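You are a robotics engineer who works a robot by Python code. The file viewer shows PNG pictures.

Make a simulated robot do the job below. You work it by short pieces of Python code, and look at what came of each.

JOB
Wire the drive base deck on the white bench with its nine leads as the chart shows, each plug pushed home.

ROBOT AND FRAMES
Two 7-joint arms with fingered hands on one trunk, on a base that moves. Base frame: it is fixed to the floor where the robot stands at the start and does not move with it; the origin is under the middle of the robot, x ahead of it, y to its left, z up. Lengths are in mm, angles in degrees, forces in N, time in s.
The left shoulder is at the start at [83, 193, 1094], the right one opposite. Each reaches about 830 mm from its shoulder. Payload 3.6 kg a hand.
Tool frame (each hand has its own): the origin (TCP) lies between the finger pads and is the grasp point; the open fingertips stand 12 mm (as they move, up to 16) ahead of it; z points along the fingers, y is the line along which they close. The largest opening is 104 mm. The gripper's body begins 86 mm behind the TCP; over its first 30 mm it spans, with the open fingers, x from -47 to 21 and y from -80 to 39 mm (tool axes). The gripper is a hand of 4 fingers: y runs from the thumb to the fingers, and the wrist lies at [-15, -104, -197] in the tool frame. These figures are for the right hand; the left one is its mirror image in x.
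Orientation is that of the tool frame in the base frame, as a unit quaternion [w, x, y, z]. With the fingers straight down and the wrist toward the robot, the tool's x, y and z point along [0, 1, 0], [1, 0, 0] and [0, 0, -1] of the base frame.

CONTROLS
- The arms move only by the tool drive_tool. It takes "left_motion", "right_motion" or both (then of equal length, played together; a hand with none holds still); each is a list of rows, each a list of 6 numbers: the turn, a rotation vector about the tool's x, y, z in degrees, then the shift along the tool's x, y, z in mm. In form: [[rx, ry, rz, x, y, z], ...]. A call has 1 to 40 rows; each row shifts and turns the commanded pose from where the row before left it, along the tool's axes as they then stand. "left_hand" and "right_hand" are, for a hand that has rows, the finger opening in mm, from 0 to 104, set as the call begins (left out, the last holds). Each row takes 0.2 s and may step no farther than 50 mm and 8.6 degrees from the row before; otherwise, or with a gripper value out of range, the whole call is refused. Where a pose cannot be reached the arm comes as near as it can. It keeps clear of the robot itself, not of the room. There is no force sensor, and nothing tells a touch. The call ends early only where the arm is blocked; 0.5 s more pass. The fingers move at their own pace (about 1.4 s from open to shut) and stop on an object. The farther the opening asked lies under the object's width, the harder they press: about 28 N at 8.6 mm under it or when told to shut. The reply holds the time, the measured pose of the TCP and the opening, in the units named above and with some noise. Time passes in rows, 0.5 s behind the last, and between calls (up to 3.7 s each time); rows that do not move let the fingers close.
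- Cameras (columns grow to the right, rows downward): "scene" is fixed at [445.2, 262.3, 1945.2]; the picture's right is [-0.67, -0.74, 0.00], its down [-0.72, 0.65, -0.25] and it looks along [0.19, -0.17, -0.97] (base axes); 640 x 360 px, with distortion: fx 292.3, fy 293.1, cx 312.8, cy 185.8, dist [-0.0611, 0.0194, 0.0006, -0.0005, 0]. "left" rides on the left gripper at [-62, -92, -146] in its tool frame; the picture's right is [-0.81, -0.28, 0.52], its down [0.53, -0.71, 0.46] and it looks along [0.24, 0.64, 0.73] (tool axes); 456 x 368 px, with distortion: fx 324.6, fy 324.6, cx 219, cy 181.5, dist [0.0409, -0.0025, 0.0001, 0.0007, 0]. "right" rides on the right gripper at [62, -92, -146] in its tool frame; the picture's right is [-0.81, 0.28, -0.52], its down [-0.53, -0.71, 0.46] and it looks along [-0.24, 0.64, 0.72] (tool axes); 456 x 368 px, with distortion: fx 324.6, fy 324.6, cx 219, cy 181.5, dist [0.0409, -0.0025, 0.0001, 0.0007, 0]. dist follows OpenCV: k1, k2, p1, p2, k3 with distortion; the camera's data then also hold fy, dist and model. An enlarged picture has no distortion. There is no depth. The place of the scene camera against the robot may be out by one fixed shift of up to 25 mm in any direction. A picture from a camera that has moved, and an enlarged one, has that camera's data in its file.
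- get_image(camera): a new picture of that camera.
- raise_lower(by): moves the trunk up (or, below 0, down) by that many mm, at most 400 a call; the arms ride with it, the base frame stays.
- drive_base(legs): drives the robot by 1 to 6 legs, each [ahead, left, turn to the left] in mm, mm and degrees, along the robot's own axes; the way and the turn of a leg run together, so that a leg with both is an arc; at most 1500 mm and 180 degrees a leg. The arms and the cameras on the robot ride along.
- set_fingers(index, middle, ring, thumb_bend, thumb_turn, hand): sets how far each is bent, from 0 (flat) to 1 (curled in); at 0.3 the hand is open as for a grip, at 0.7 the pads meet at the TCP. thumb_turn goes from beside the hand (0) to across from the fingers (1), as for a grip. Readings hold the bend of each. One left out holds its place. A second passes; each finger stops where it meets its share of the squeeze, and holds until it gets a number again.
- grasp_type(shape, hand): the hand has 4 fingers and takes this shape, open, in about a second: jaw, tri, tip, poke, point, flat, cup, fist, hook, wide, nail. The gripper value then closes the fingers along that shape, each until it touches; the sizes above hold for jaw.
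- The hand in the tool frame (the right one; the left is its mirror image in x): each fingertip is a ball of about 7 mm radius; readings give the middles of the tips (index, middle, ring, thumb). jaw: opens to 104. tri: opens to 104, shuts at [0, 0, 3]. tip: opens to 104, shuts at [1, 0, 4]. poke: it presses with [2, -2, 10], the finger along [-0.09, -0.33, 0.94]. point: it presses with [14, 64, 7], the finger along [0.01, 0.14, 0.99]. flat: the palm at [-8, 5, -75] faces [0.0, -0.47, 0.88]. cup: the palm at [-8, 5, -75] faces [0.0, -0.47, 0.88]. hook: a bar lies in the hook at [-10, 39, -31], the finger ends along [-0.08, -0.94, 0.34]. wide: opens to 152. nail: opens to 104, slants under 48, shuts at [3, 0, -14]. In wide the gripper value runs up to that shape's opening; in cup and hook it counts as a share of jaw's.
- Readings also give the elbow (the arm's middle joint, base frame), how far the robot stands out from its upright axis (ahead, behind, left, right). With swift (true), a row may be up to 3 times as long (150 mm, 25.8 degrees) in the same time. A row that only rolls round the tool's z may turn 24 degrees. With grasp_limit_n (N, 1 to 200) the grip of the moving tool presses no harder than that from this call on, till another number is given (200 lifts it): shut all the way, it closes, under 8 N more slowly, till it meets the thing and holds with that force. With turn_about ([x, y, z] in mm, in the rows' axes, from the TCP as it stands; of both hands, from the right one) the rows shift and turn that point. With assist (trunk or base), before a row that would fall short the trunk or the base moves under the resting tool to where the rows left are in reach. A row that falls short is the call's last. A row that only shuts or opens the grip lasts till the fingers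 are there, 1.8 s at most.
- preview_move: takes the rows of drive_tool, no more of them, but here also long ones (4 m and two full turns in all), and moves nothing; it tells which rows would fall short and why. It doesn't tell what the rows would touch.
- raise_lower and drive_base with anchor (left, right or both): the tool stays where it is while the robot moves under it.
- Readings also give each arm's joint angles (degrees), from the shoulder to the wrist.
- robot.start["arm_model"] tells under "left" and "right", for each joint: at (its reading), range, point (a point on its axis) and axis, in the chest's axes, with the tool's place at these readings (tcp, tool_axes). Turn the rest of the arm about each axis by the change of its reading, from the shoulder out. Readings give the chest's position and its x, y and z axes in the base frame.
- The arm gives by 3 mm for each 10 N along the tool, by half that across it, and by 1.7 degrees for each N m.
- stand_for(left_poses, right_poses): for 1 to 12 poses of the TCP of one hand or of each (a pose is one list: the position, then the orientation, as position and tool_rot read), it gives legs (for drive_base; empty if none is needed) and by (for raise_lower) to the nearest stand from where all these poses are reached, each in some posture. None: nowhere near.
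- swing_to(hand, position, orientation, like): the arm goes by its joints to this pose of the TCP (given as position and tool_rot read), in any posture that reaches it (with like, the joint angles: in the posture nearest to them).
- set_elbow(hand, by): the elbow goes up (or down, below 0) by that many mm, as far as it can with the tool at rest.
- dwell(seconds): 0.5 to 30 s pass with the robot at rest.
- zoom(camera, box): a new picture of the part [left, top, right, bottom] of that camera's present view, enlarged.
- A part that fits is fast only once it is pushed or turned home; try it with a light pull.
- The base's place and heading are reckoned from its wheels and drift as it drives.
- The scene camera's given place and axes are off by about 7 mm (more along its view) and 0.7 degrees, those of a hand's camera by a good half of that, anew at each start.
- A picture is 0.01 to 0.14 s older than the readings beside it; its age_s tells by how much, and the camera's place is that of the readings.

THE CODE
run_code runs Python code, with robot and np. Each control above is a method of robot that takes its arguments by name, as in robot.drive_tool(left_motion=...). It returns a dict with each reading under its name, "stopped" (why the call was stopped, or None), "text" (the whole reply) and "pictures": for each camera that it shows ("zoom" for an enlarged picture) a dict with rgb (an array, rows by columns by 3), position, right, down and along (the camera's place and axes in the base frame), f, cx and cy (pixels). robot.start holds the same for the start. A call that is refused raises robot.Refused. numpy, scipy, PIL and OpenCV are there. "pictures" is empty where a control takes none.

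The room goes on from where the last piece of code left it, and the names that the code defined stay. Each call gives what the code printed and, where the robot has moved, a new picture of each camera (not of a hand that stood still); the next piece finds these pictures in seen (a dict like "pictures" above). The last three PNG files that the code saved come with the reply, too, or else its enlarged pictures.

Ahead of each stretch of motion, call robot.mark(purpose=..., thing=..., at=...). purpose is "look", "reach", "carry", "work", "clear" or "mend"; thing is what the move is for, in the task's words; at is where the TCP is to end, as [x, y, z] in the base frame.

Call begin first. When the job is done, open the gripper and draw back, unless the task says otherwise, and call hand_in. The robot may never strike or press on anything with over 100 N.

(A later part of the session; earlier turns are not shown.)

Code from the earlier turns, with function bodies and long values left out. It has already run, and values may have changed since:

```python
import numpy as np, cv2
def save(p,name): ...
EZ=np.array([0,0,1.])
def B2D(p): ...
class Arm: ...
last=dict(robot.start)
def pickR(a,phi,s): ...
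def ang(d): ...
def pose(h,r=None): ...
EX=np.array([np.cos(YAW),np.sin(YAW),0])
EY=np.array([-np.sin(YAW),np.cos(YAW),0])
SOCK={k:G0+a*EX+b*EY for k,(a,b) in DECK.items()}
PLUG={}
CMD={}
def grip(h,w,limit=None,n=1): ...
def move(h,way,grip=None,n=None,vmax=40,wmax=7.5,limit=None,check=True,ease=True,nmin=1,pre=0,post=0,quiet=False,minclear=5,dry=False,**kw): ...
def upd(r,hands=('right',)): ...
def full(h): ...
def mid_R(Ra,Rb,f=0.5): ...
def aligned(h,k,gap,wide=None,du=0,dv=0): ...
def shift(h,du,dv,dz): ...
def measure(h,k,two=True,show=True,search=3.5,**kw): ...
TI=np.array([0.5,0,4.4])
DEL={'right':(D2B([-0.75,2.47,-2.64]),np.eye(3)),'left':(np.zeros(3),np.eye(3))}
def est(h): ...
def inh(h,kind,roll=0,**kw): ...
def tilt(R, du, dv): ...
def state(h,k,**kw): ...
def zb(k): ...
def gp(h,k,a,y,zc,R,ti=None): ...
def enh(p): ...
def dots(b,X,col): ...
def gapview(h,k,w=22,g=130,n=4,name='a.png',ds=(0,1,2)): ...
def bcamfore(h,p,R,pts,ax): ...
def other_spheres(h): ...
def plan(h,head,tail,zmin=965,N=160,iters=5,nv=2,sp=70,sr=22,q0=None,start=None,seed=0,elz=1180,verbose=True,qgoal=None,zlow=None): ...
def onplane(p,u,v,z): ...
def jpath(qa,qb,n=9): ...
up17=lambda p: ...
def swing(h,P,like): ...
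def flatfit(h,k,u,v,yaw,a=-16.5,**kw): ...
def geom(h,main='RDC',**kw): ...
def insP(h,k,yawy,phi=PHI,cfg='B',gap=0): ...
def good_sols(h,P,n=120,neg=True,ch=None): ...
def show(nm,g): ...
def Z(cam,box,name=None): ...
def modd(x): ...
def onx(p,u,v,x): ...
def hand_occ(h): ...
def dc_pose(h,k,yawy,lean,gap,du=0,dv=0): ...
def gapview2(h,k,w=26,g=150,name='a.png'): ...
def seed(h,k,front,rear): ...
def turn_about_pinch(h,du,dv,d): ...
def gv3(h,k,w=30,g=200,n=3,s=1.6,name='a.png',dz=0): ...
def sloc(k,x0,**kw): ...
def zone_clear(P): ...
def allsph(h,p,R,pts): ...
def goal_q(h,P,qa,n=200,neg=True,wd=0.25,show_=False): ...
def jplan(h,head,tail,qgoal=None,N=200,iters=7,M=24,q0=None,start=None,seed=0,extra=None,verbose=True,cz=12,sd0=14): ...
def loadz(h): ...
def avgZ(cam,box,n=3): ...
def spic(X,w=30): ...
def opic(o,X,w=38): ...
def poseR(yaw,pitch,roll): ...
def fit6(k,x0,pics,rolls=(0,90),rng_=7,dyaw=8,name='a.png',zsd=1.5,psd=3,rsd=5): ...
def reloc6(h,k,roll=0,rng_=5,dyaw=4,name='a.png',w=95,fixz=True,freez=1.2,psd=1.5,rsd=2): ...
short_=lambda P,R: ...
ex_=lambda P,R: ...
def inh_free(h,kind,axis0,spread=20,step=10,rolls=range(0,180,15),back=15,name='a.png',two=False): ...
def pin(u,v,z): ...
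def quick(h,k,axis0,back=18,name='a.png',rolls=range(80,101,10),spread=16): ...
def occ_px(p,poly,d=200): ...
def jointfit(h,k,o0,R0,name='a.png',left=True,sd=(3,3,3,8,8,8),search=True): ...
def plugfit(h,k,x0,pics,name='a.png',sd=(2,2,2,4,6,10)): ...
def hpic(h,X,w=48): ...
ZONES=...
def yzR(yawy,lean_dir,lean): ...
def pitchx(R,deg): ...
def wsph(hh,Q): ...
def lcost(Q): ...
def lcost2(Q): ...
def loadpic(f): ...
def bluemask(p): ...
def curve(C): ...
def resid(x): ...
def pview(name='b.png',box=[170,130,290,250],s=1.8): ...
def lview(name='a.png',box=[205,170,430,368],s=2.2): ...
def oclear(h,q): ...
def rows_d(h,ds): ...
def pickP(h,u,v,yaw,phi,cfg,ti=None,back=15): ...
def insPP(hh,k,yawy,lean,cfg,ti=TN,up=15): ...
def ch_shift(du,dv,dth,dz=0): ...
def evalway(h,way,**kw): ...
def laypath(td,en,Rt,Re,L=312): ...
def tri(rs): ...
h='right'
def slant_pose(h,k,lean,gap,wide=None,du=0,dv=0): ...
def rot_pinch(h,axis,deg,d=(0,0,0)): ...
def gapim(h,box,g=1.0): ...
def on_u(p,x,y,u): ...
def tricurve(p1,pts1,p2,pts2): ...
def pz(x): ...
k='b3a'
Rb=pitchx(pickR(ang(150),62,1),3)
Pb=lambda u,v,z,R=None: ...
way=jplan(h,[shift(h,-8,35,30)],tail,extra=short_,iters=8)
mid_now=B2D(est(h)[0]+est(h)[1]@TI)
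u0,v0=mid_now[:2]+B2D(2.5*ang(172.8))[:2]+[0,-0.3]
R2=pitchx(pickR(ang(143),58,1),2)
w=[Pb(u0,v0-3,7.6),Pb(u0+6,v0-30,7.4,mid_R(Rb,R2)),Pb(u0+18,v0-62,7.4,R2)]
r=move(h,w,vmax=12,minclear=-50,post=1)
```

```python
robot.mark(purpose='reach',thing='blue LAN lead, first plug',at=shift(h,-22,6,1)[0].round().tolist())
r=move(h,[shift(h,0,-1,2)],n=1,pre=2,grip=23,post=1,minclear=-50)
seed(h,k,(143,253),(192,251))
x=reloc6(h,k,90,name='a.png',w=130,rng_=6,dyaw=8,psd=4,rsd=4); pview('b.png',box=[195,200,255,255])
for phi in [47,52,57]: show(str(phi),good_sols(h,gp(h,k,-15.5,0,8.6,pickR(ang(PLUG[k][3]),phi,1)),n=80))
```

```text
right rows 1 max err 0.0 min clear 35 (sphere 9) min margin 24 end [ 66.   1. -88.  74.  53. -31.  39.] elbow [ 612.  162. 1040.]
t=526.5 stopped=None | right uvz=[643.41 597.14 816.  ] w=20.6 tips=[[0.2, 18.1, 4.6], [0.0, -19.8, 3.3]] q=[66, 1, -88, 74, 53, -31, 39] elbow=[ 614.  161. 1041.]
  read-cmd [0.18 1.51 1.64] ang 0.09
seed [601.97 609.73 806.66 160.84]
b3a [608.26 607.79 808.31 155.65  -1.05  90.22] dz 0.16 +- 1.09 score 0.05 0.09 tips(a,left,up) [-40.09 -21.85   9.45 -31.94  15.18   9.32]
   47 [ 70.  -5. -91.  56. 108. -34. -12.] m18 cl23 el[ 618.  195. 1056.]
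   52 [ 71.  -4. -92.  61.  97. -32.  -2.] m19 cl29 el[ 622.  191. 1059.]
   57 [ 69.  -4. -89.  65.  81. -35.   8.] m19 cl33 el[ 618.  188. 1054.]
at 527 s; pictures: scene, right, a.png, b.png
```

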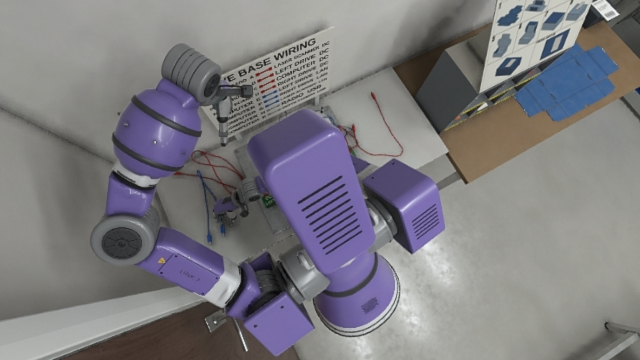

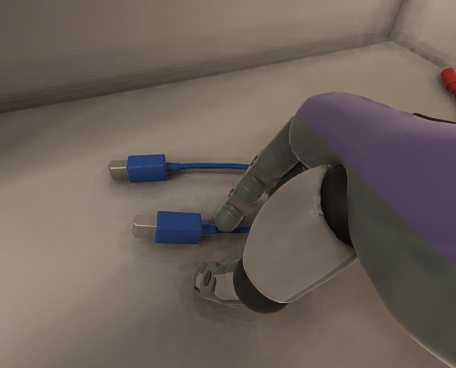

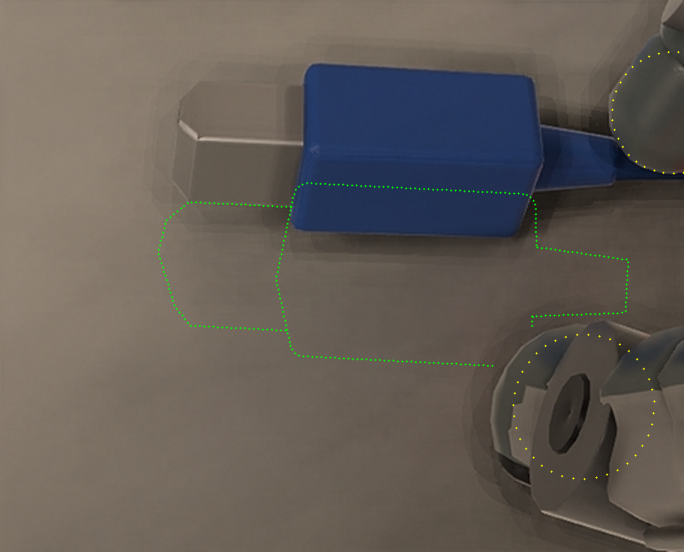

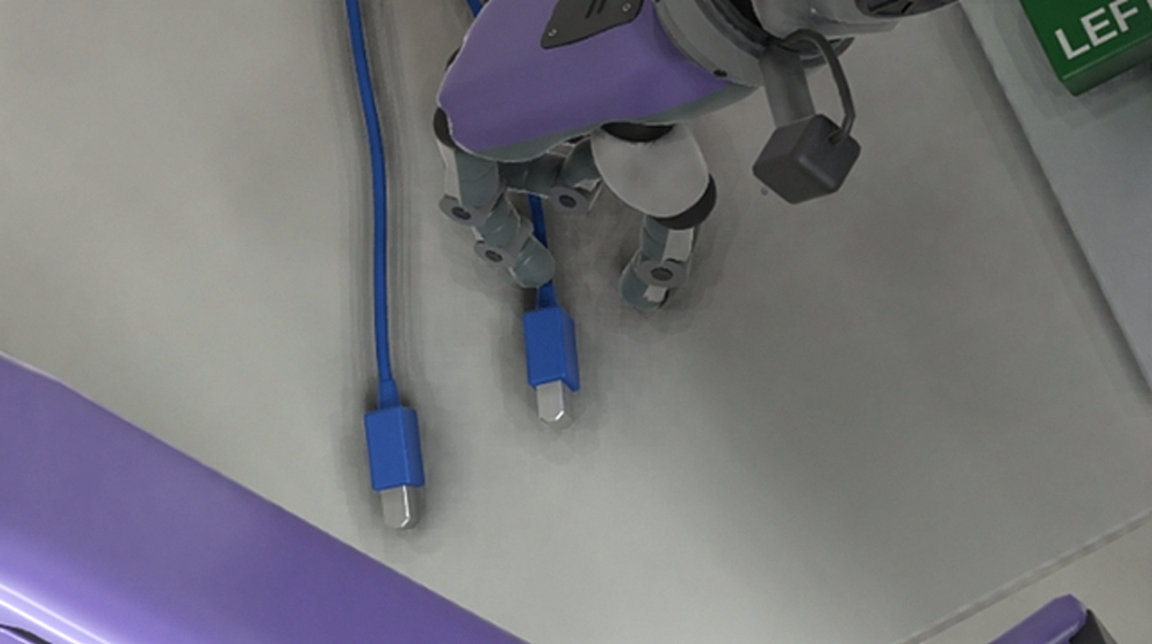

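```python
r=move(h,[shift(h,-2,6,11)],n=2,post=1,minclear=-50)
p=full(h)['rgb']; m=(p[:,:,2].astype(int)-p[:,:,0]>35); m[:195]=0; m[:,215:]=0; ys,xs=np.nonzero(m); print(xs.min(),ys.mean())
yy=ys[xs<xs.min()+6].mean(); y2=ys[(xs>xs.min()+34)&(xs<xs.min()+40)].mean()
seed(h,k,(xs.min()+1,yy),(xs.min()+37,y2))
x=reloc6(h,k,90,name='a.png',w=130,rng_=6,dyaw=8,psd=4,rsd=4); pview('b.png',box=[195,200,255,255])
```

```text
right rows 2 max err 0.0 min clear 41 (sphere 9) min margin 24 end [ 67.   1. -87.  75.  51. -33.  40.] elbow [ 614.  165. 1042.]
t=527.5 stopped=None | right uvz=[641.09 603.77 827.  ] w=22.1 tips=[[0.2, 18.1, 4.6], [-0.1, -18.4, 3.0]] q=[67, 0, -87, 75, 52, -33, 40] elbow=[ 611.  165. 1043.]
  read-cmd [-0.14  2.14  1.64] ang 0.09
138 246.33231005372218
seed [607.67 668.55 806.66 101.4 ]
b3a [612.88 674.32 808.15  93.17  -1.4   90.54] dz 0.00 +- 1.06 score 0.13 0.13 tips(a,left,up) [-59.21 -35.7   20.44 -87.4  -12.46  20.56]
at 528 s; pictures: scene, right, a.png, b.png
```

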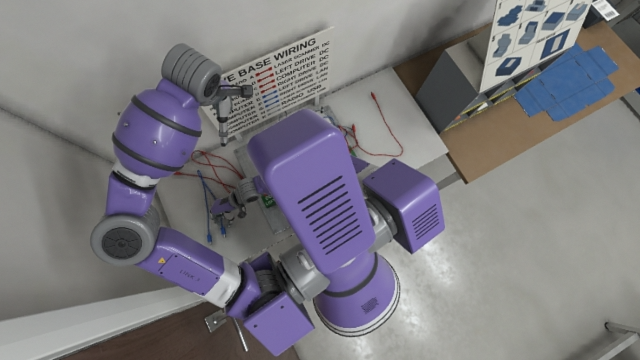

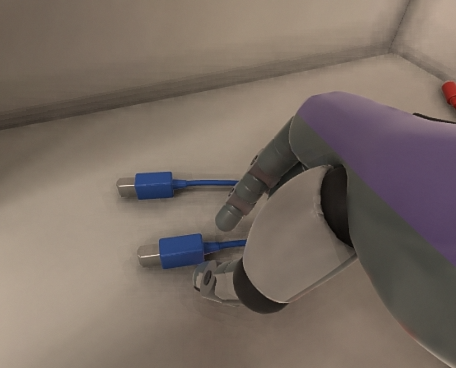

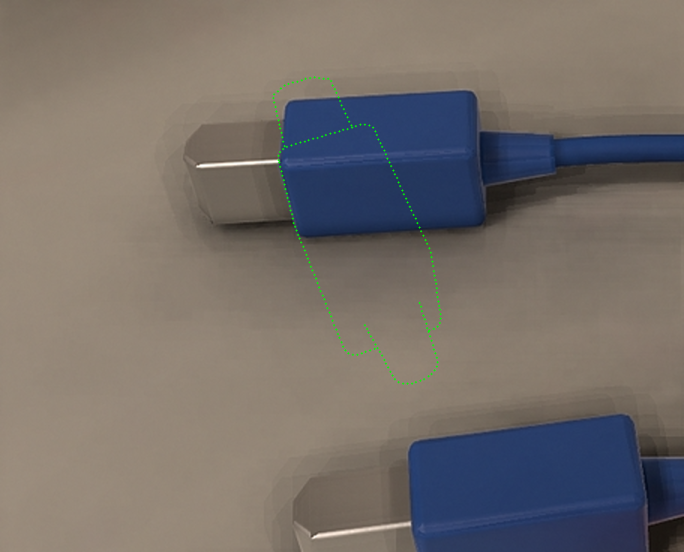

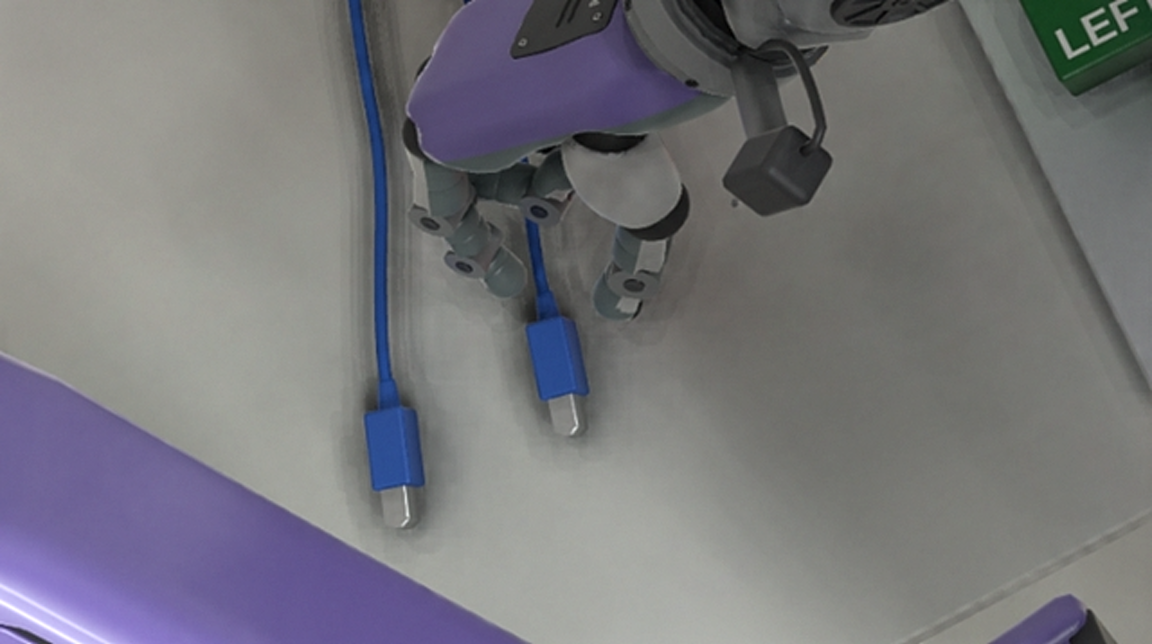

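```python
seed(h,k,(161,254),(203,249))
x=reloc6(h,k,90,name='a.png',w=130,rng_=6,dyaw=8,psd=3,rsd=3); print(DEL[h][0])
for phi in [47,52,57]: show(str(phi),good_sols(h,gp(h,k,-15.5,0,8.6,pickR(ang(PLUG[k][3]),phi,1)),n=80))
```

```text
seed [609.73 618.16 806.66 166.04]
b3a [609.32 617.85 807.15 167.43  -0.02  87.57] dz -1.00 +- 0.36 score 0.62 0.79 tips(a,left,up) [-41.6   -8.58  21.45 -26.88  24.86  21.56]
[ 1.26 -0.73 -0.46]
   47 [ 71. -21. -88.  26. 121. -53. -38.] m2 cl22 el[ 593.  274. 1079.]
   52 [ 71. -16. -89.  38. 112. -47. -29.] m7 cl28 el[ 604.  251. 1074.]
   57 [ 73. -13. -91.  46. 105. -42. -22.] m10 cl32 el[ 613.  239. 1075.]
at 528 s; pictures: a.png
```

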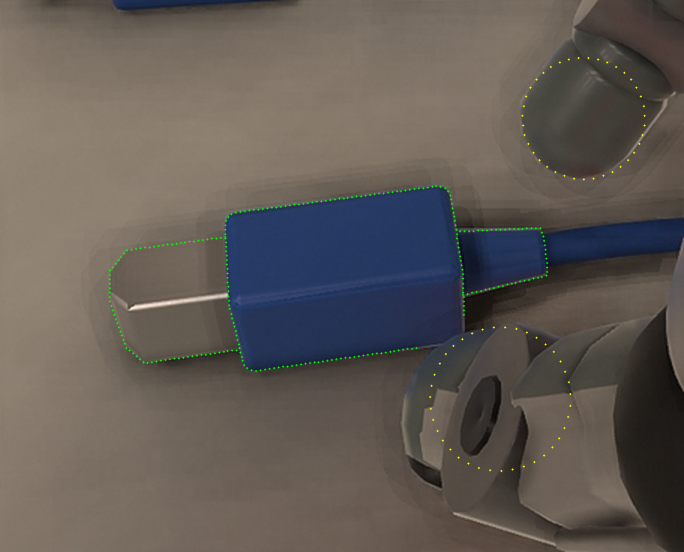

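```python
Rp=pickR(ang(163),55,1)
w=[gp(h,k,-24,0,22,mid_R(CMD[h][1],Rp,.7)),gp(h,k,-16.5,0,17,Rp),gp(h,k,-16,0,8.6,Rp)]
print(evalway(h,w,vmax=8))
r=move(h,w,vmax=8,minclear=-50,post=1)
x=reloc6(h,k,90,name='a.png',w=130,rng_=4,dyaw=4,psd=3,rsd=3); pview('b.png',box=[195,210,245,250])
```

```text
{'n': 6, 'err': np.float64(0.0), 'clear': 31, 'marg': 12, 'q6': 31, 'oc': 231, 'cam': 0, 'dq': 17, 'end': array([ 69., -11., -86.,  50.,  97., -42., -15.])}
right rows 6 max err 0.0 min clear 31 (sphere 9) min margin 12 end [ 69. -11. -86.  50.  97. -42. -15.] elbow [ 608.  226. 1061.]
t=529.3 stopped=None | right uvz=[628.2  615.03 814.8 ] w=22.2 tips=[[0.2, 18.1, 4.6], [-0.1, -18.4, 3.0]] q=[69, -11, -85, 50, 96, -42, -15] elbow=[ 605.  227. 1060.]
  read-cmd [1.85 1.12 2.23] ang 0.26
b3a [609.07 617.81 808.55 167.34   0.4   88.33] dz 0.40 +- 0.44 score 0.69 0.83 tips(a,left,up) [-17.74 -18.16   7.87 -16.14  18.32   9.01]
at 529 s; pictures: scene, right, a.png, b.png
```

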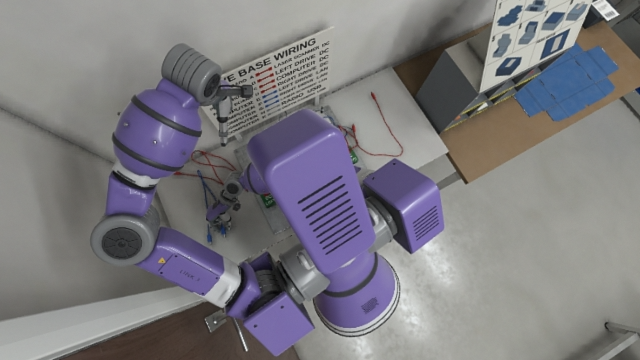

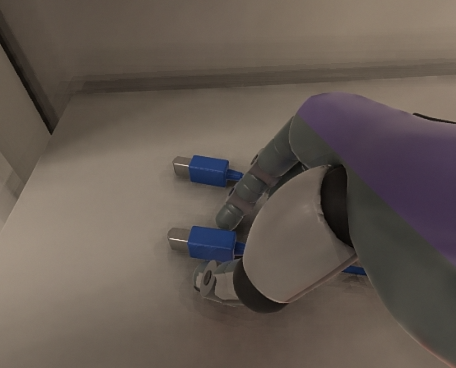

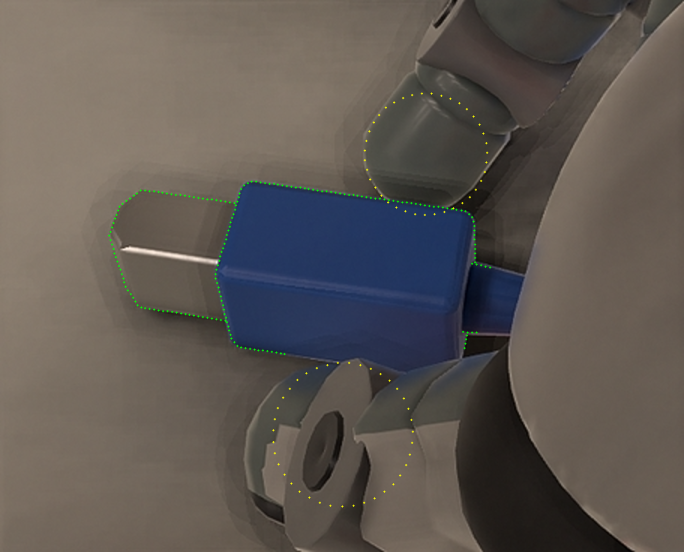

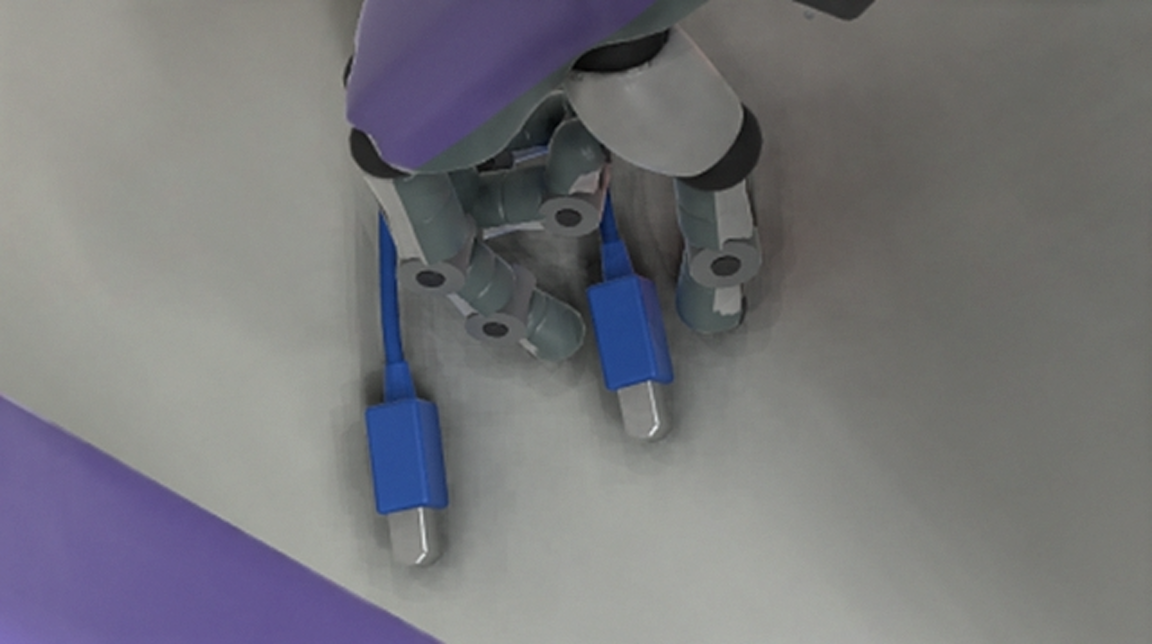

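```python
r=move(h,[gp(h,k,-15.2,0,8.6,Rp)],n=1,minclear=-50)
r=grip(h,3,limit=10); print(last['right_fingertips'])
robot.mark(purpose='carry',thing='blue LAN lead, first plug to socket E',at=(SOCK['E']+EZ*25).round().tolist())
r=move(h,[shift(h,4,-4,35)],n=4,ease=False,minclear=-50); print(last['right_fingertips'])
x=inh(h,'lan',90,phi=55,back=15.5)
```

```text
right rows 1 max err 0.0 min clear 31 (sphere 9) min margin 12 end [ 69. -11. -85.  50.  96. -42. -15.] elbow [ 607.  226. 1059.]
t=529.7 stopped=None | right uvz=[625.84 615.36 814.1 ] w=22.2 tips=[[0.2, 18.1, 4.6], [-0.1, -18.4, 3.0]] q=[69, -11, -85, 50, 96, -42, -14] elbow=[ 603.  225. 1062.]
  read-cmd [0.54 1.34 1.13] ang 0.42
t=531.0 stopped=None | right uvz=[626.09 615.21 814.  ] w=11.4 tips=[[1.4, 11.5, 4.6], [0.7, -12.4, 2.0]] q=[69, -11, -85, 50, 96, -42, -14] elbow=[ 603.  225. 1062.]
[[1.4, 11.5, 4.6], [-8.5, -3.7, -51.5], [-25.1, -7.5, -59.4], [0.7, -12.4, 2.0]]
right rows 4 max err 0.0 min clear 40 (sphere 9) min margin 13 end [ 73.  -7. -86.  59.  94. -43.  -6.] elbow [ 625.  209. 1073.]
t=532.3 stopped=None | right uvz=[629.54 608.56 848.8 ] w=11.0 tips=[[1.4, 11.5, 4.6], [0.7, -12.4, 2.0]] q=[72, -7, -85, 60, 93, -43, -6] elbow=[ 624.  211. 1070.]
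  read-cmd [ 0.24 -1.46  0.83] ang 0.42
[[1.4, 11.5, 4.6], [-8.2, -2.9, -58.7], [-25.9, -4.2, -65.9], [0.7, -12.4, 2.0]]
inhand x [ 0.56 -0.31  3.27 87.87  2.04 -5.74] inl 0.83 tip [23.37 -3.6  21.68] centre-mid [-0.26  3.29] back 16.0
  tips in plug axes [-16.17  -1.97 -12.33 -15.77  -4.58  11.58]
at 532 s; pictures: scene, right, a.png
```

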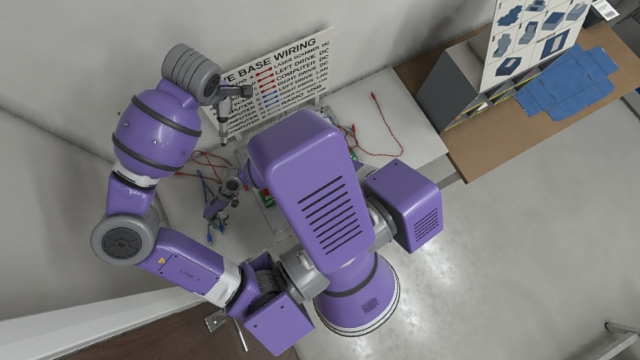

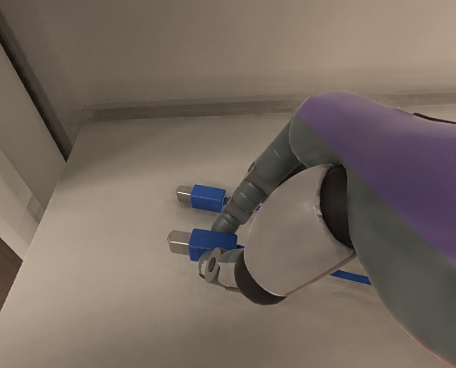

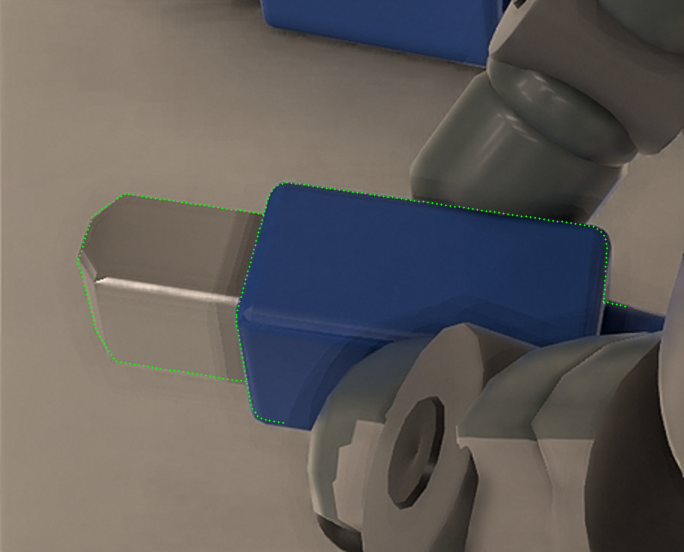

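```python
K_='E'
WD=[w_ for w_ in (EX,-EX) if aligned(h,K_,10,wide=w_)[1][:,2]@EX>0][0]
P=aligned(h,K_,14,wide=WD); print(B2D(P[0]),B2D(P[1][:,2]),B2D(P[1][:,1]),'cam',B2D(P[0]+P[1]@[62,-92,-146])); show('hover',good_sols(h,P,n=80)); show('home',good_sols(h,aligned(h,K_,-13,wide=WD),n=80))
ZONES.append(([760,95,0],[900,265,940]))
tail=[aligned(h,K_,55,wide=WD,du=-8,dv=12),P]
way=jplan(h,[shift(h,6,-12,35)],tail,extra=short_,iters=8); print(evalway(h,way,vmax=32)); print(np.array([B2D(p[0]) for p in way]).round())
```

```text
[766.19 291.41 885.52] [ 0.84  0.03 -0.54] [0.03 0.99 0.1 ] cam [606.87 202.43 903.56]
   hover [  5.   8. -14. 122.  30. -41. -91.] m22 cl43 el[343.  68. 946.]
   home [  5.  11. -16. 117.  32. -35. -91.] m27 cl16 el[345.  55. 947.]
cost 28.7 pen(marg,sing,clear,cords,other,body,cam) [0. 0. 0. 0. 0. 0. 0.] from [ 76.  -3. -85.  67.  92. -45.   0.] to [ 39.  46. -61. 129. -11. -42.  -9.]
{'n': 18, 'err': np.float64(0.0), 'clear': 43, 'marg': 15, 'q6': 40, 'oc': 150, 'cam': 0, 'dq': 11, 'end': array([ 60.,  50., -90., 122., -30., -41.,  22.])}
[[635. 598. 883.]
 [662. 574. 892.]
 [682. 553. 901.]
 [697. 536. 909.]
 [707. 521. 916.]
 [714. 509. 921.]
 [718. 497. 925.]
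 [722. 484. 928.]
 [726. 468. 929.]
 [732. 445. 929.]
 [741. 411. 927.]
 [751. 365. 926.]
 [758. 303. 927.]
 [766. 291. 886.]]
at 532 s; pictures: none, as the robot has not moved
```

```python
r=move(h,way,vmax=32,post=1); print(last['right_fingertips'],last['right_gripper_width'])
e=measure(h,K_,two=True,back=15.5)
save(cv2.resize(full('left')['rgb'],None,fx=2,fy=2,interpolation=cv2.INTER_CUBIC),'c.png')
```

```text
right rows 18 max err 0.0 min clear 43 (sphere 10) min margin 15 end [ 60.  50. -90. 122. -30. -41.  22.] elbow [ 557.  -90. 1084.]
t=536.5 stopped=None | right uvz=[764.77 292.51 886.9 ] w=10.9 tips=[[1.4, 11.5, 4.6], [0.7, -12.4, 2.0]] q=[62, 50, -92, 122, -31, -42, 24] elbow=[ 561.  -90. 1089.]
  read-cmd [-1.42  1.11  1.38] ang 0.18
[[1.4, 11.5, 4.6], [-8.2, -2.9, -58.7], [-25.9, -4.2, -65.9], [0.7, -12.4, 2.0]] 10.9
deck: true-cmd [0.11 1.62 1.95] true-read [1.53 0.52 0.57] rot [-0.31  0.13  0.16] [] sd [0.04 0.03 0.02] LLAN:31/31,27/27 SDC:25/48,17/24 CDC:48/48,24/24 E:36/48,32/32 F:27/48,9/32
  TIP rel E [-1.21  1.87 16.81] front z 29.74 tilt u,v 0.1 -0.3 yaw 0.1
few sockets for the other camera ['LDC', 'LLAN']
inhand x [ 0.82 -0.78  2.91 89.87  6.44 -5.2 ] inl 0.79 tip [24.92 -3.79 19.67] centre-mid [-0.73  2.97] back 16.1
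  TIP rel E [-3.74  1.78 16.58] front z 29.47 tilt u,v -4.2 0.4 yaw -1.8
at 538 s; pictures: scene, right, a.png, c.png
```

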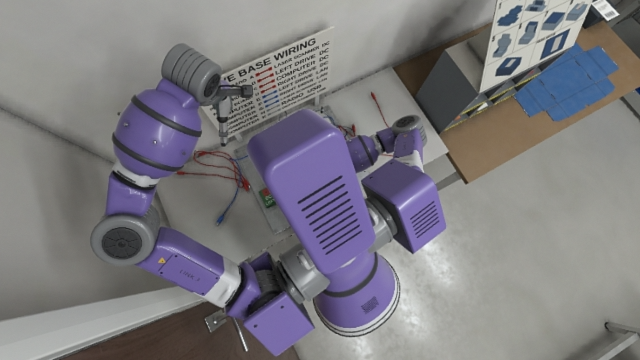

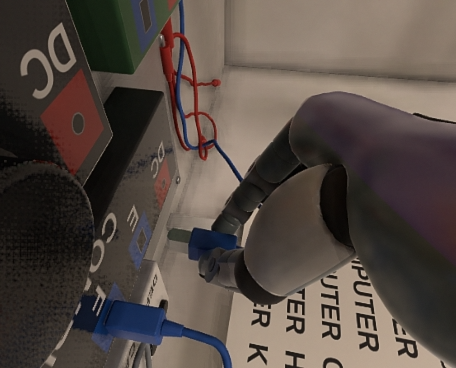

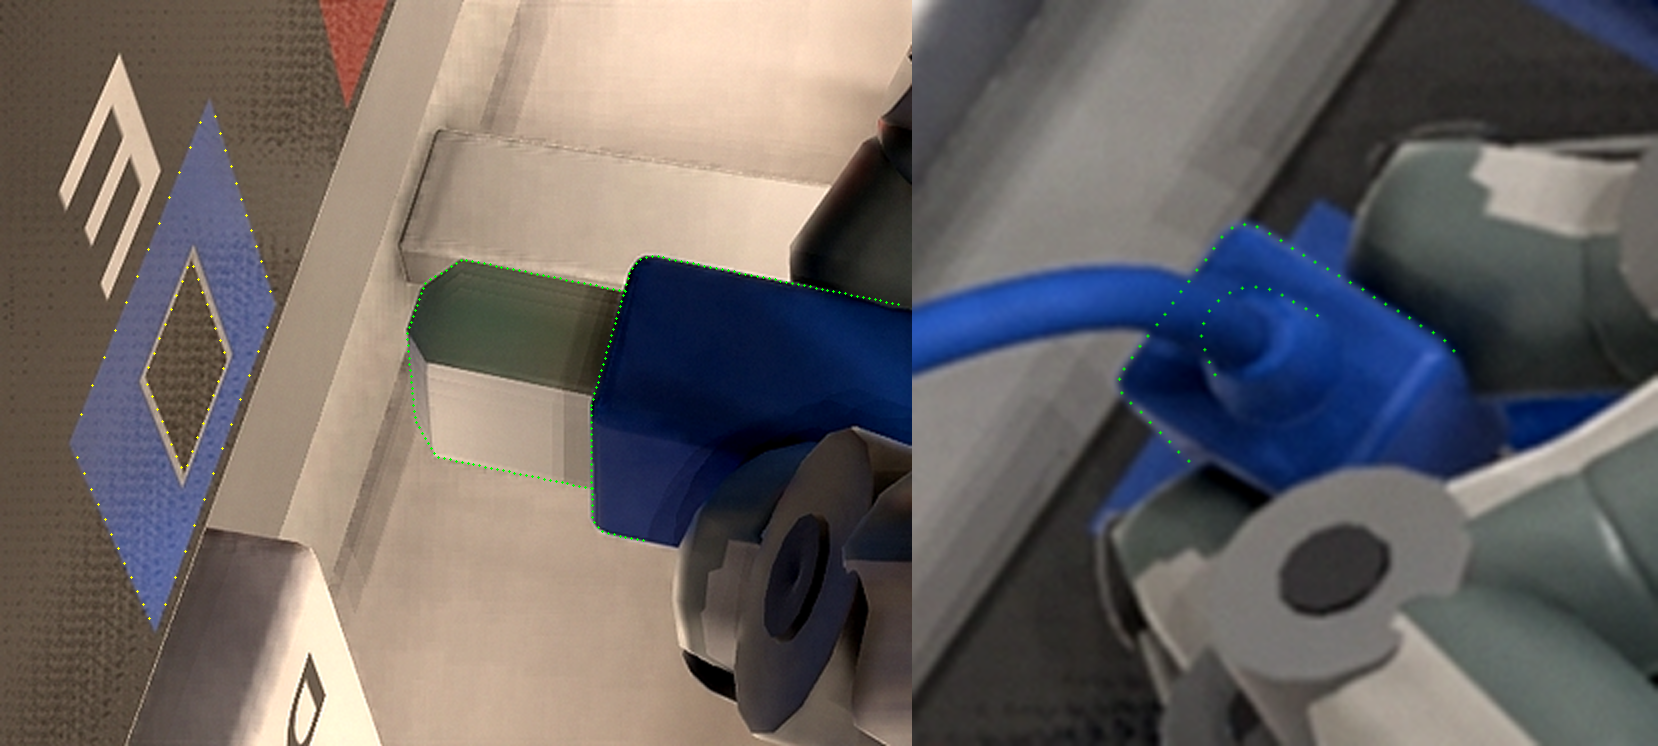

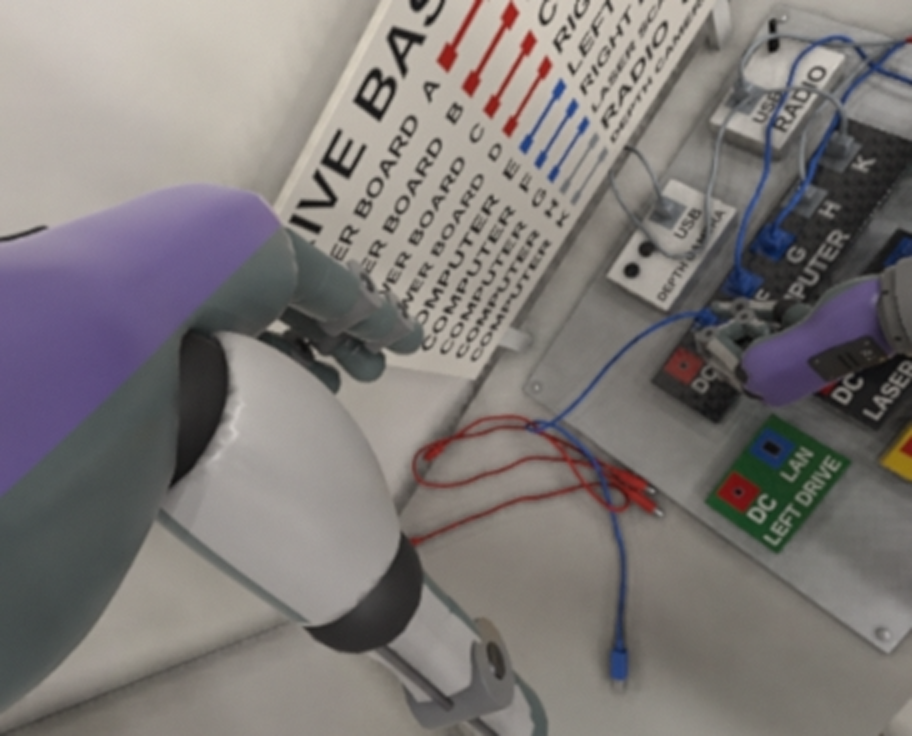

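```python
robot.mark(purpose='work',thing='blue LAN plug into socket E',at=aligned(h,K_,-13,wide=WD)[0].round().tolist())
P=aligned(h,K_,2.0,wide=WD); print('cam',B2D(P[0]+P[1]@[62,-92,-146]),B2D(P[1][:,2]))
r=move(h,[P],n=4,post=1,minclear=0)
e=measure(h,K_,two=True,back=15.5)
```

```text
cam [610.19 195.78 877.4 ] [ 0.88  0.05 -0.48]
right rows 4 max err 0.0 min clear 15 (sphere 10) min margin 23 end [ 57.  50. -90. 118. -41. -38.  27.] elbow [ 550.  -89. 1075.]
t=538.6 stopped=None | right uvz=[767.02 288.96 873.9 ] w=10.9 tips=[[1.4, 11.5, 4.6], [0.7, -12.4, 2.0]] q=[57, 50, -90, 118, -42, -39, 27] elbow=[ 553.  -89. 1075.]
  read-cmd [-0.53 -0.71  3.27] ang 0.40
deck: true-cmd [0.4  1.75 3.83] true-read [0.93 2.47 0.56] rot [-0.13  0.06  0.11] [] sd [0.08 0.06 0.03] LLAN:28/28,22/22 SDC:36/48,22/24 CDC:48/48,23/24 E:21/46,7/32 F:4/48,16/32
  TIP rel E [0.3  0.33 3.88] front z 16.80 tilt u,v 0.0 0.4 yaw -0.3
inhand x [ 0.81 -0.92  2.67 89.71  7.32 -5.1 ] inl 0.78 tip [25.26 -3.87 19.09] centre-mid [-0.87  2.74] back 16.0
  TIP rel E [-0.38  0.25  3.85] front z 16.77 tilt u,v -0.9 0.5 yaw -0.1
at 539 s; pictures: scene, right, a.png
```

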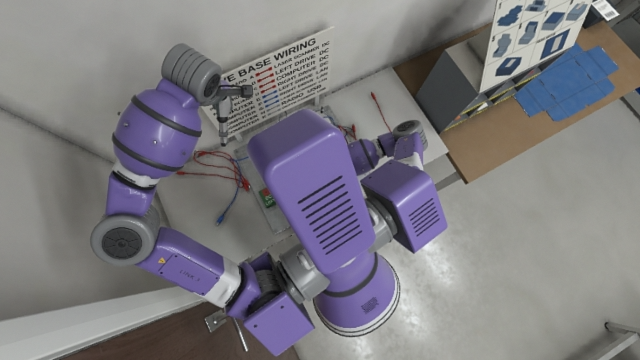

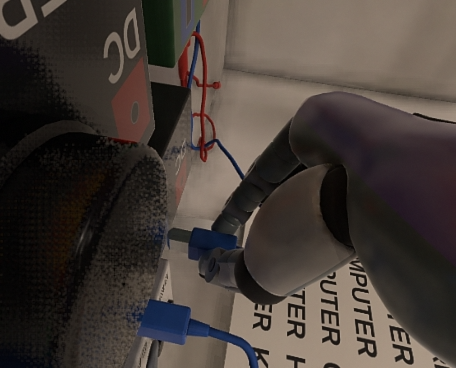

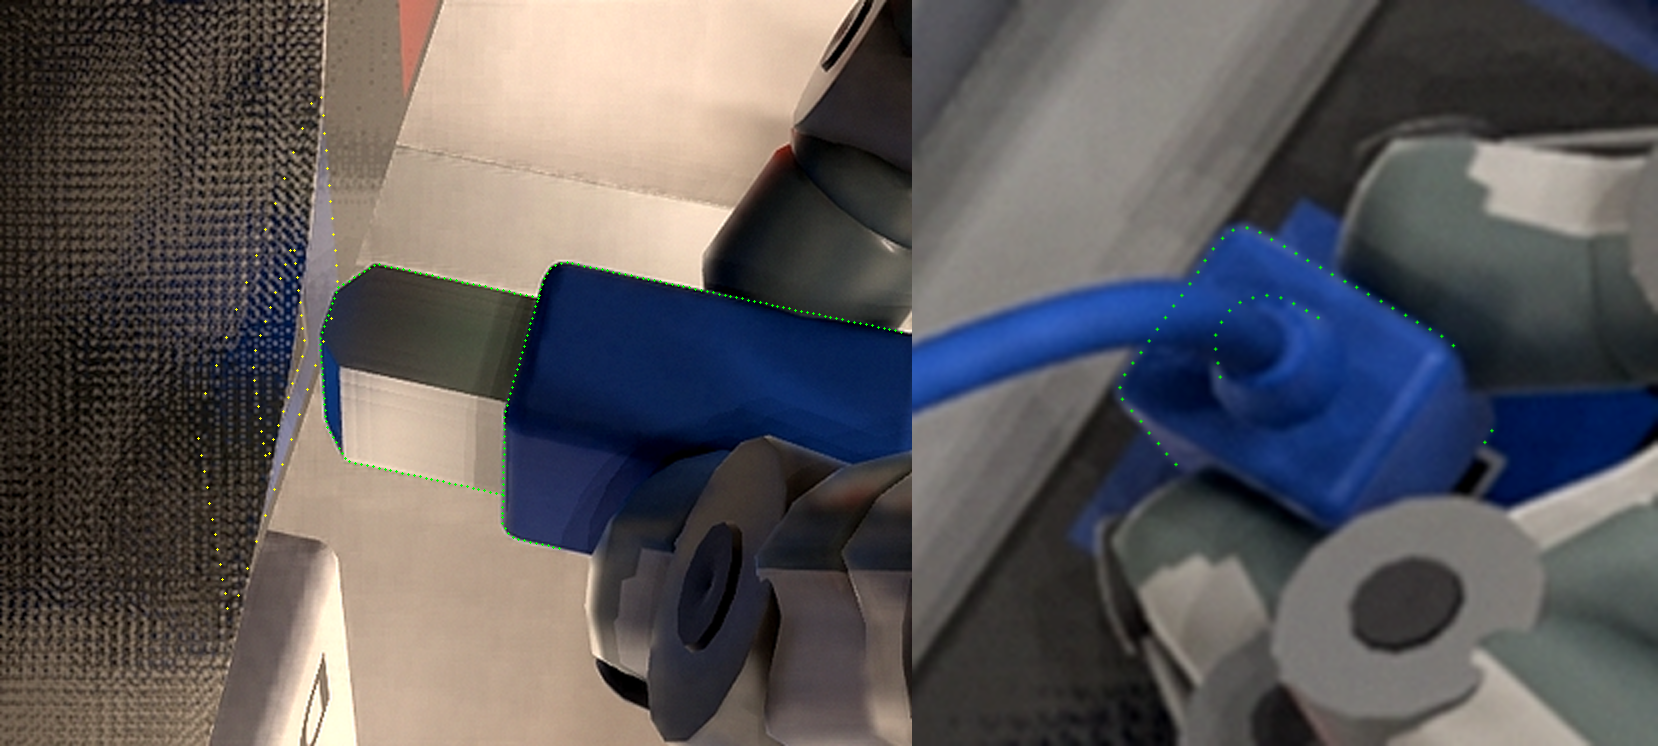

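```python
r=move(h,[shift(h,0.2,-0.2,-9)],n=4,post=1,minclear=0)
print(B2D(pose(h)[0]-CMD[h][0]))
x=state(h,K_,depths=(1,8),c0=(0,0,0),tr=6,yr=0,two=True)
```

```text
right rows 4 max err 0.0 min clear 6 (sphere 10) min margin 27 end [ 56.  49. -90. 116. -43. -37.  28.] elbow [ 547.  -87. 1070.]
t=539.9 stopped=None | right uvz=[768.35 289.82 864.1 ] w=10.9 tips=[[1.4, 11.5, 4.6], [0.7, -12.4, 2.0]] q=[56, 49, -90, 116, -44, -38, 29] elbow=[ 548.  -88. 1071.]
  read-cmd [0.6  0.34 2.47] ang 0.49
[0.6  0.34 2.47]
deck: true-cmd [0.7  2.66 3.92] true-read [0.1  2.32 1.45] rot [-0.1   0.17  0.13] [] sd [0.11 0.11 0.04] LLAN:29/29,22/22 SDC:37/48,24/24 CDC:1/48,6/24 E:0/40,2/18 F:3/48,10/32
  TIP rel E [ 0.11  1.02 -5.07] front z 7.85 tilt u,v -0.9 0.6 yaw -0.0
in E: off -0.2 0.2 depth 1.33 (of 12.9) tilt -0.6 -0.2 yaw -0.9 inl 0.67 tips in plug axes [-12.65  -1.52 -13.2  -12.02  -2.99  10.8 ]
at 540 s; pictures: scene, right, a.png
```

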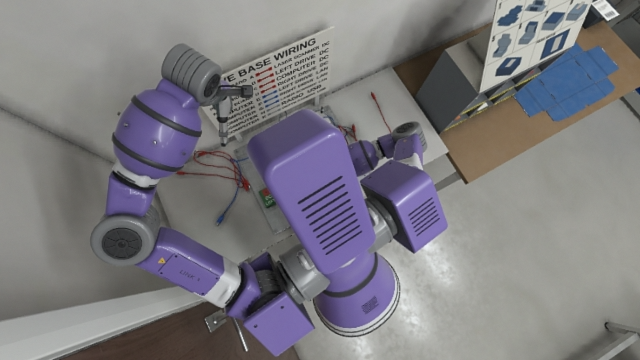

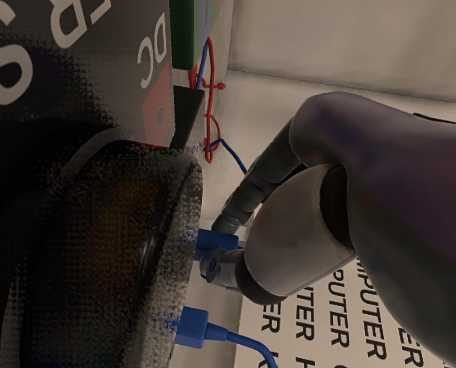

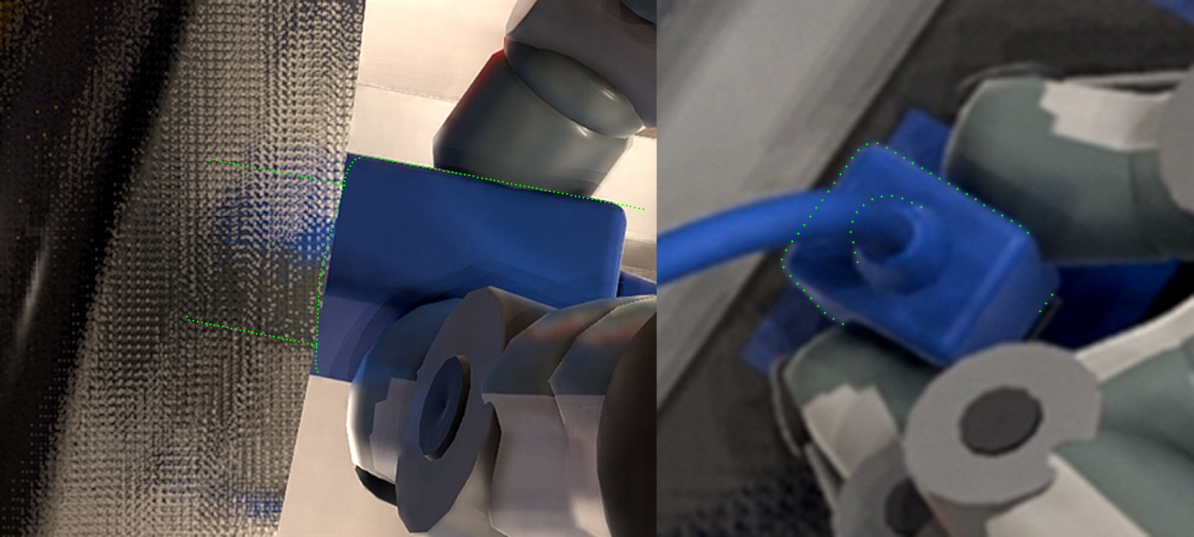

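```python
P=rot_pinch(h,EY,12,(0,-0.5,-1.5)); print(B2D(P[1][:,2]),B2D(P[0]+P[1]@[62,-92,-146]))
r=move(h,[P],n=4,post=1,minclear=0)
x=state(h,K_,depths=(2,10),c0=(0,0,0),tr=6,yr=0,two=True)
```

```text
[ 0.76  0.05 -0.65] [615.82 195.08 899.91]
right rows 4 max err 0.0 min clear 13 (sphere 10) min margin 26 end [ 65.  50. -93. 118. -21. -35.  23.] elbow [ 570.  -89. 1097.]
t=541.1 stopped=None | right uvz=[767.75 288.53 862.6 ] w=10.9 tips=[[1.4, 11.5, 4.6], [0.7, -12.4, 2.0]] q=[65, 50, -94, 118, -21, -35, 23] elbow=[ 572.  -92. 1097.]
  read-cmd [-0.58 -0.45  2.03] ang 0.51
deck: true-cmd [0.57 1.73 3.63] true-read [1.15 2.18 1.6 ] rot [-0.13  0.18  0.11] [] sd [0.03 0.03 0.02] LLAN:32/32,32/32 SDC:30/48,19/24 CDC:48/48,24/24 E:36/39,3/4 F:39/48,7/32
  TIP rel E [-5.55 -1.42 -2.97] front z 9.65 tilt u,v -12.3 -0.7 yaw -0.9
in E: off 0.0 0.1 depth 6.31 (of 12.9) tilt -2.4 1.4 yaw -0.0 inl 0.69 tips in plug axes [-15.16  -2.33 -12.54 -15.71  -4.22  11.43]
at 541 s; pictures: scene, right, a.png
```

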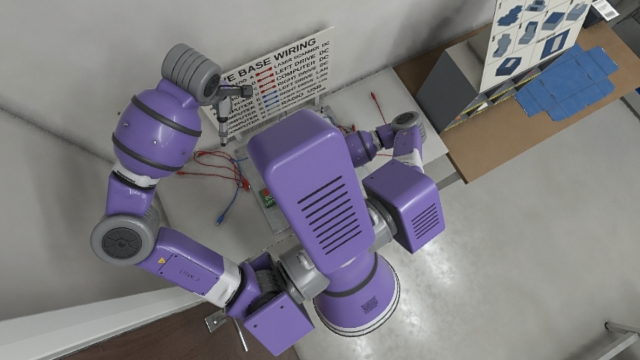

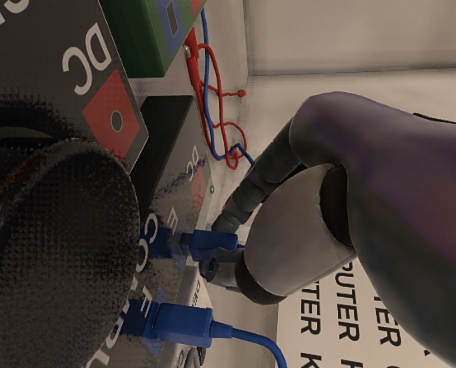

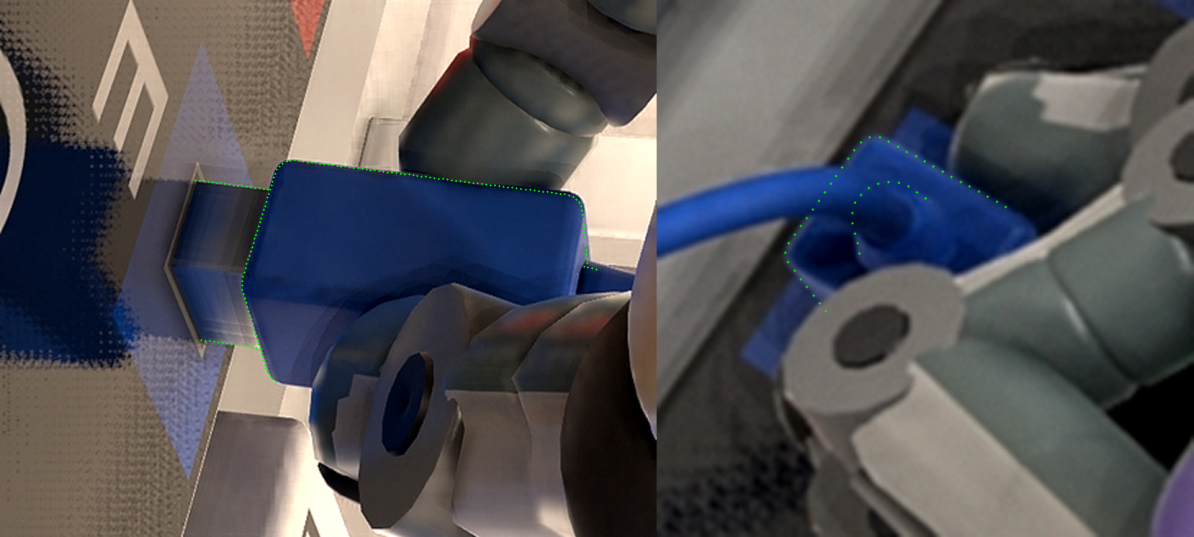

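```python
r=move(h,[shift(h,0.3,-2.2,-12.5)],n=4,pre=1,post=1,limit=200,minclear=-5); print(last['right_fingertips'])
x=state(h,K_,depths=(6,13.5),c0=(0,0,0),tr=6,yr=0,two=True)
```

```text
right rows 4 max err 0.0 min clear 23 (sphere 8) min margin 26 end [ 63.  50. -92. 116. -23. -33.  24.] elbow [ 566.  -88. 1089.]
t=542.7 stopped=None | right uvz=[767.23 289.74 854.8 ] w=8.7 tips=[[1.4, 11.5, 4.6], [-2.2, -10.1, 1.3]] q=[63, 50, -92, 116, -24, -34, 24] elbow=[ 564.  -89. 1094.]
  read-cmd [-1.4   2.96  6.73] ang 0.59
[[1.4, 11.5, 4.6], [-8.2, -2.9, -58.7], [-25.9, -4.2, -65.9], [-2.2, -10.1, 1.3]]
deck: true-cmd [-0.64  4.    7.59] true-read [0.75 1.04 0.85] rot [-0.23 -0.03  0.12] [] sd [0.04 0.03 0.02] LLAN:32/32,32/32 SDC:29/48,21/24 CDC:48/48,21/24 E:32/36 F:39/48,9/32
  TIP rel E [ -1.07   0.58 -14.84] front z -1.94 tilt u,v -2.3 1.8 yaw 0.3
in E: off 0.0 0.3 depth 12.94 (of 12.9) tilt -0.6 -1.4 yaw 0.5 inl 0.63 tips in plug axes [-13.96  -2.4  -11.63 -16.17  -3.04  10.4 ]
at 543 s; pictures: scene, right, a.png
```

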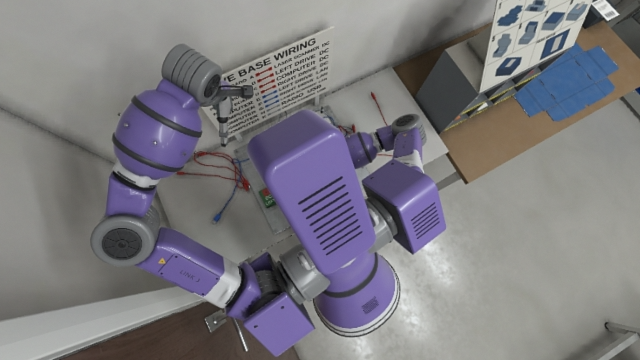

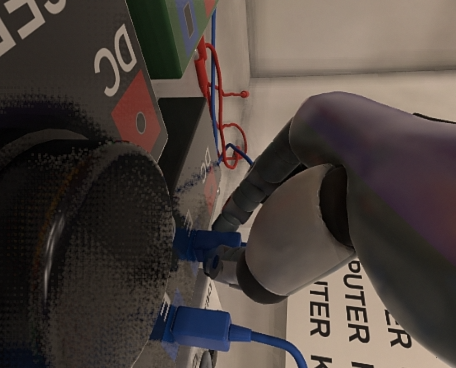

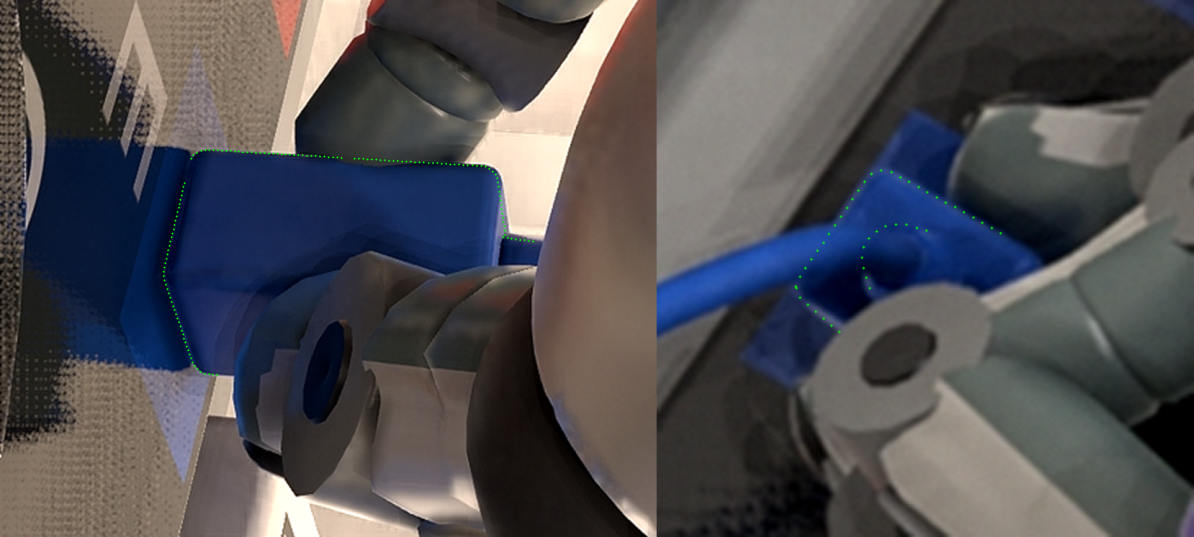

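```python
robot.mark(purpose='work',thing='blue LAN plug in E (light pull)',at=shift(h,0,2,9)[0].round().tolist())
r=move(h,[shift(h,-1.0,2.2,9)],n=3,post=1,minclear=-5); print(last['right_fingertips'])
x=state(h,K_,depths=(9,13.5),c0=(0,0,0),tr=3,yr=0,two=False)
```

```text
right rows 3 max err 0.0 min clear 26 (sphere 8) min margin 27 end [ 64.  50. -93. 117. -21. -34.  23.] elbow [ 567.  -88. 1094.]
t=543.9 stopped=None | right uvz=[769.25 289.53 856.7 ] w=8.8 tips=[[1.4, 11.5, 4.6], [1.0, -11.7, 2.4]] q=[66, 50, -94, 117, -22, -35, 25] elbow=[ 573.  -91. 1100.]
  read-cmd [ 1.62  0.56 -0.37] ang 0.10
[[1.4, 11.5, 4.6], [-8.4, -2.4, -58.9], [-25.9, -4.2, -65.9], [1.0, -11.7, 2.4]]
deck: true-cmd [1.33 1.46 1.35] true-read [-0.29  0.9   1.71] rot [-0.15  0.12  0.19] [] sd [0.03 0.03 0.02] LLAN:32/32,32/32 SDC:29/48,20/24 CDC:48/48,22/24 E:33/35,1/18 F:39/48,9/32
  TIP rel E [  0.61  -0.61 -10.21] front z 2.70 tilt u,v -1.1 -1.8 yaw 0.4
in E: off 0.1 -0.2 depth 12.73 (of 12.9) tilt -1.2 0.8 yaw -1.7 inl 0.70 tips in plug axes [-15.95  -2.13 -12.17 -15.86  -3.14  11.12]
at 544 s; pictures: scene, a.png
```

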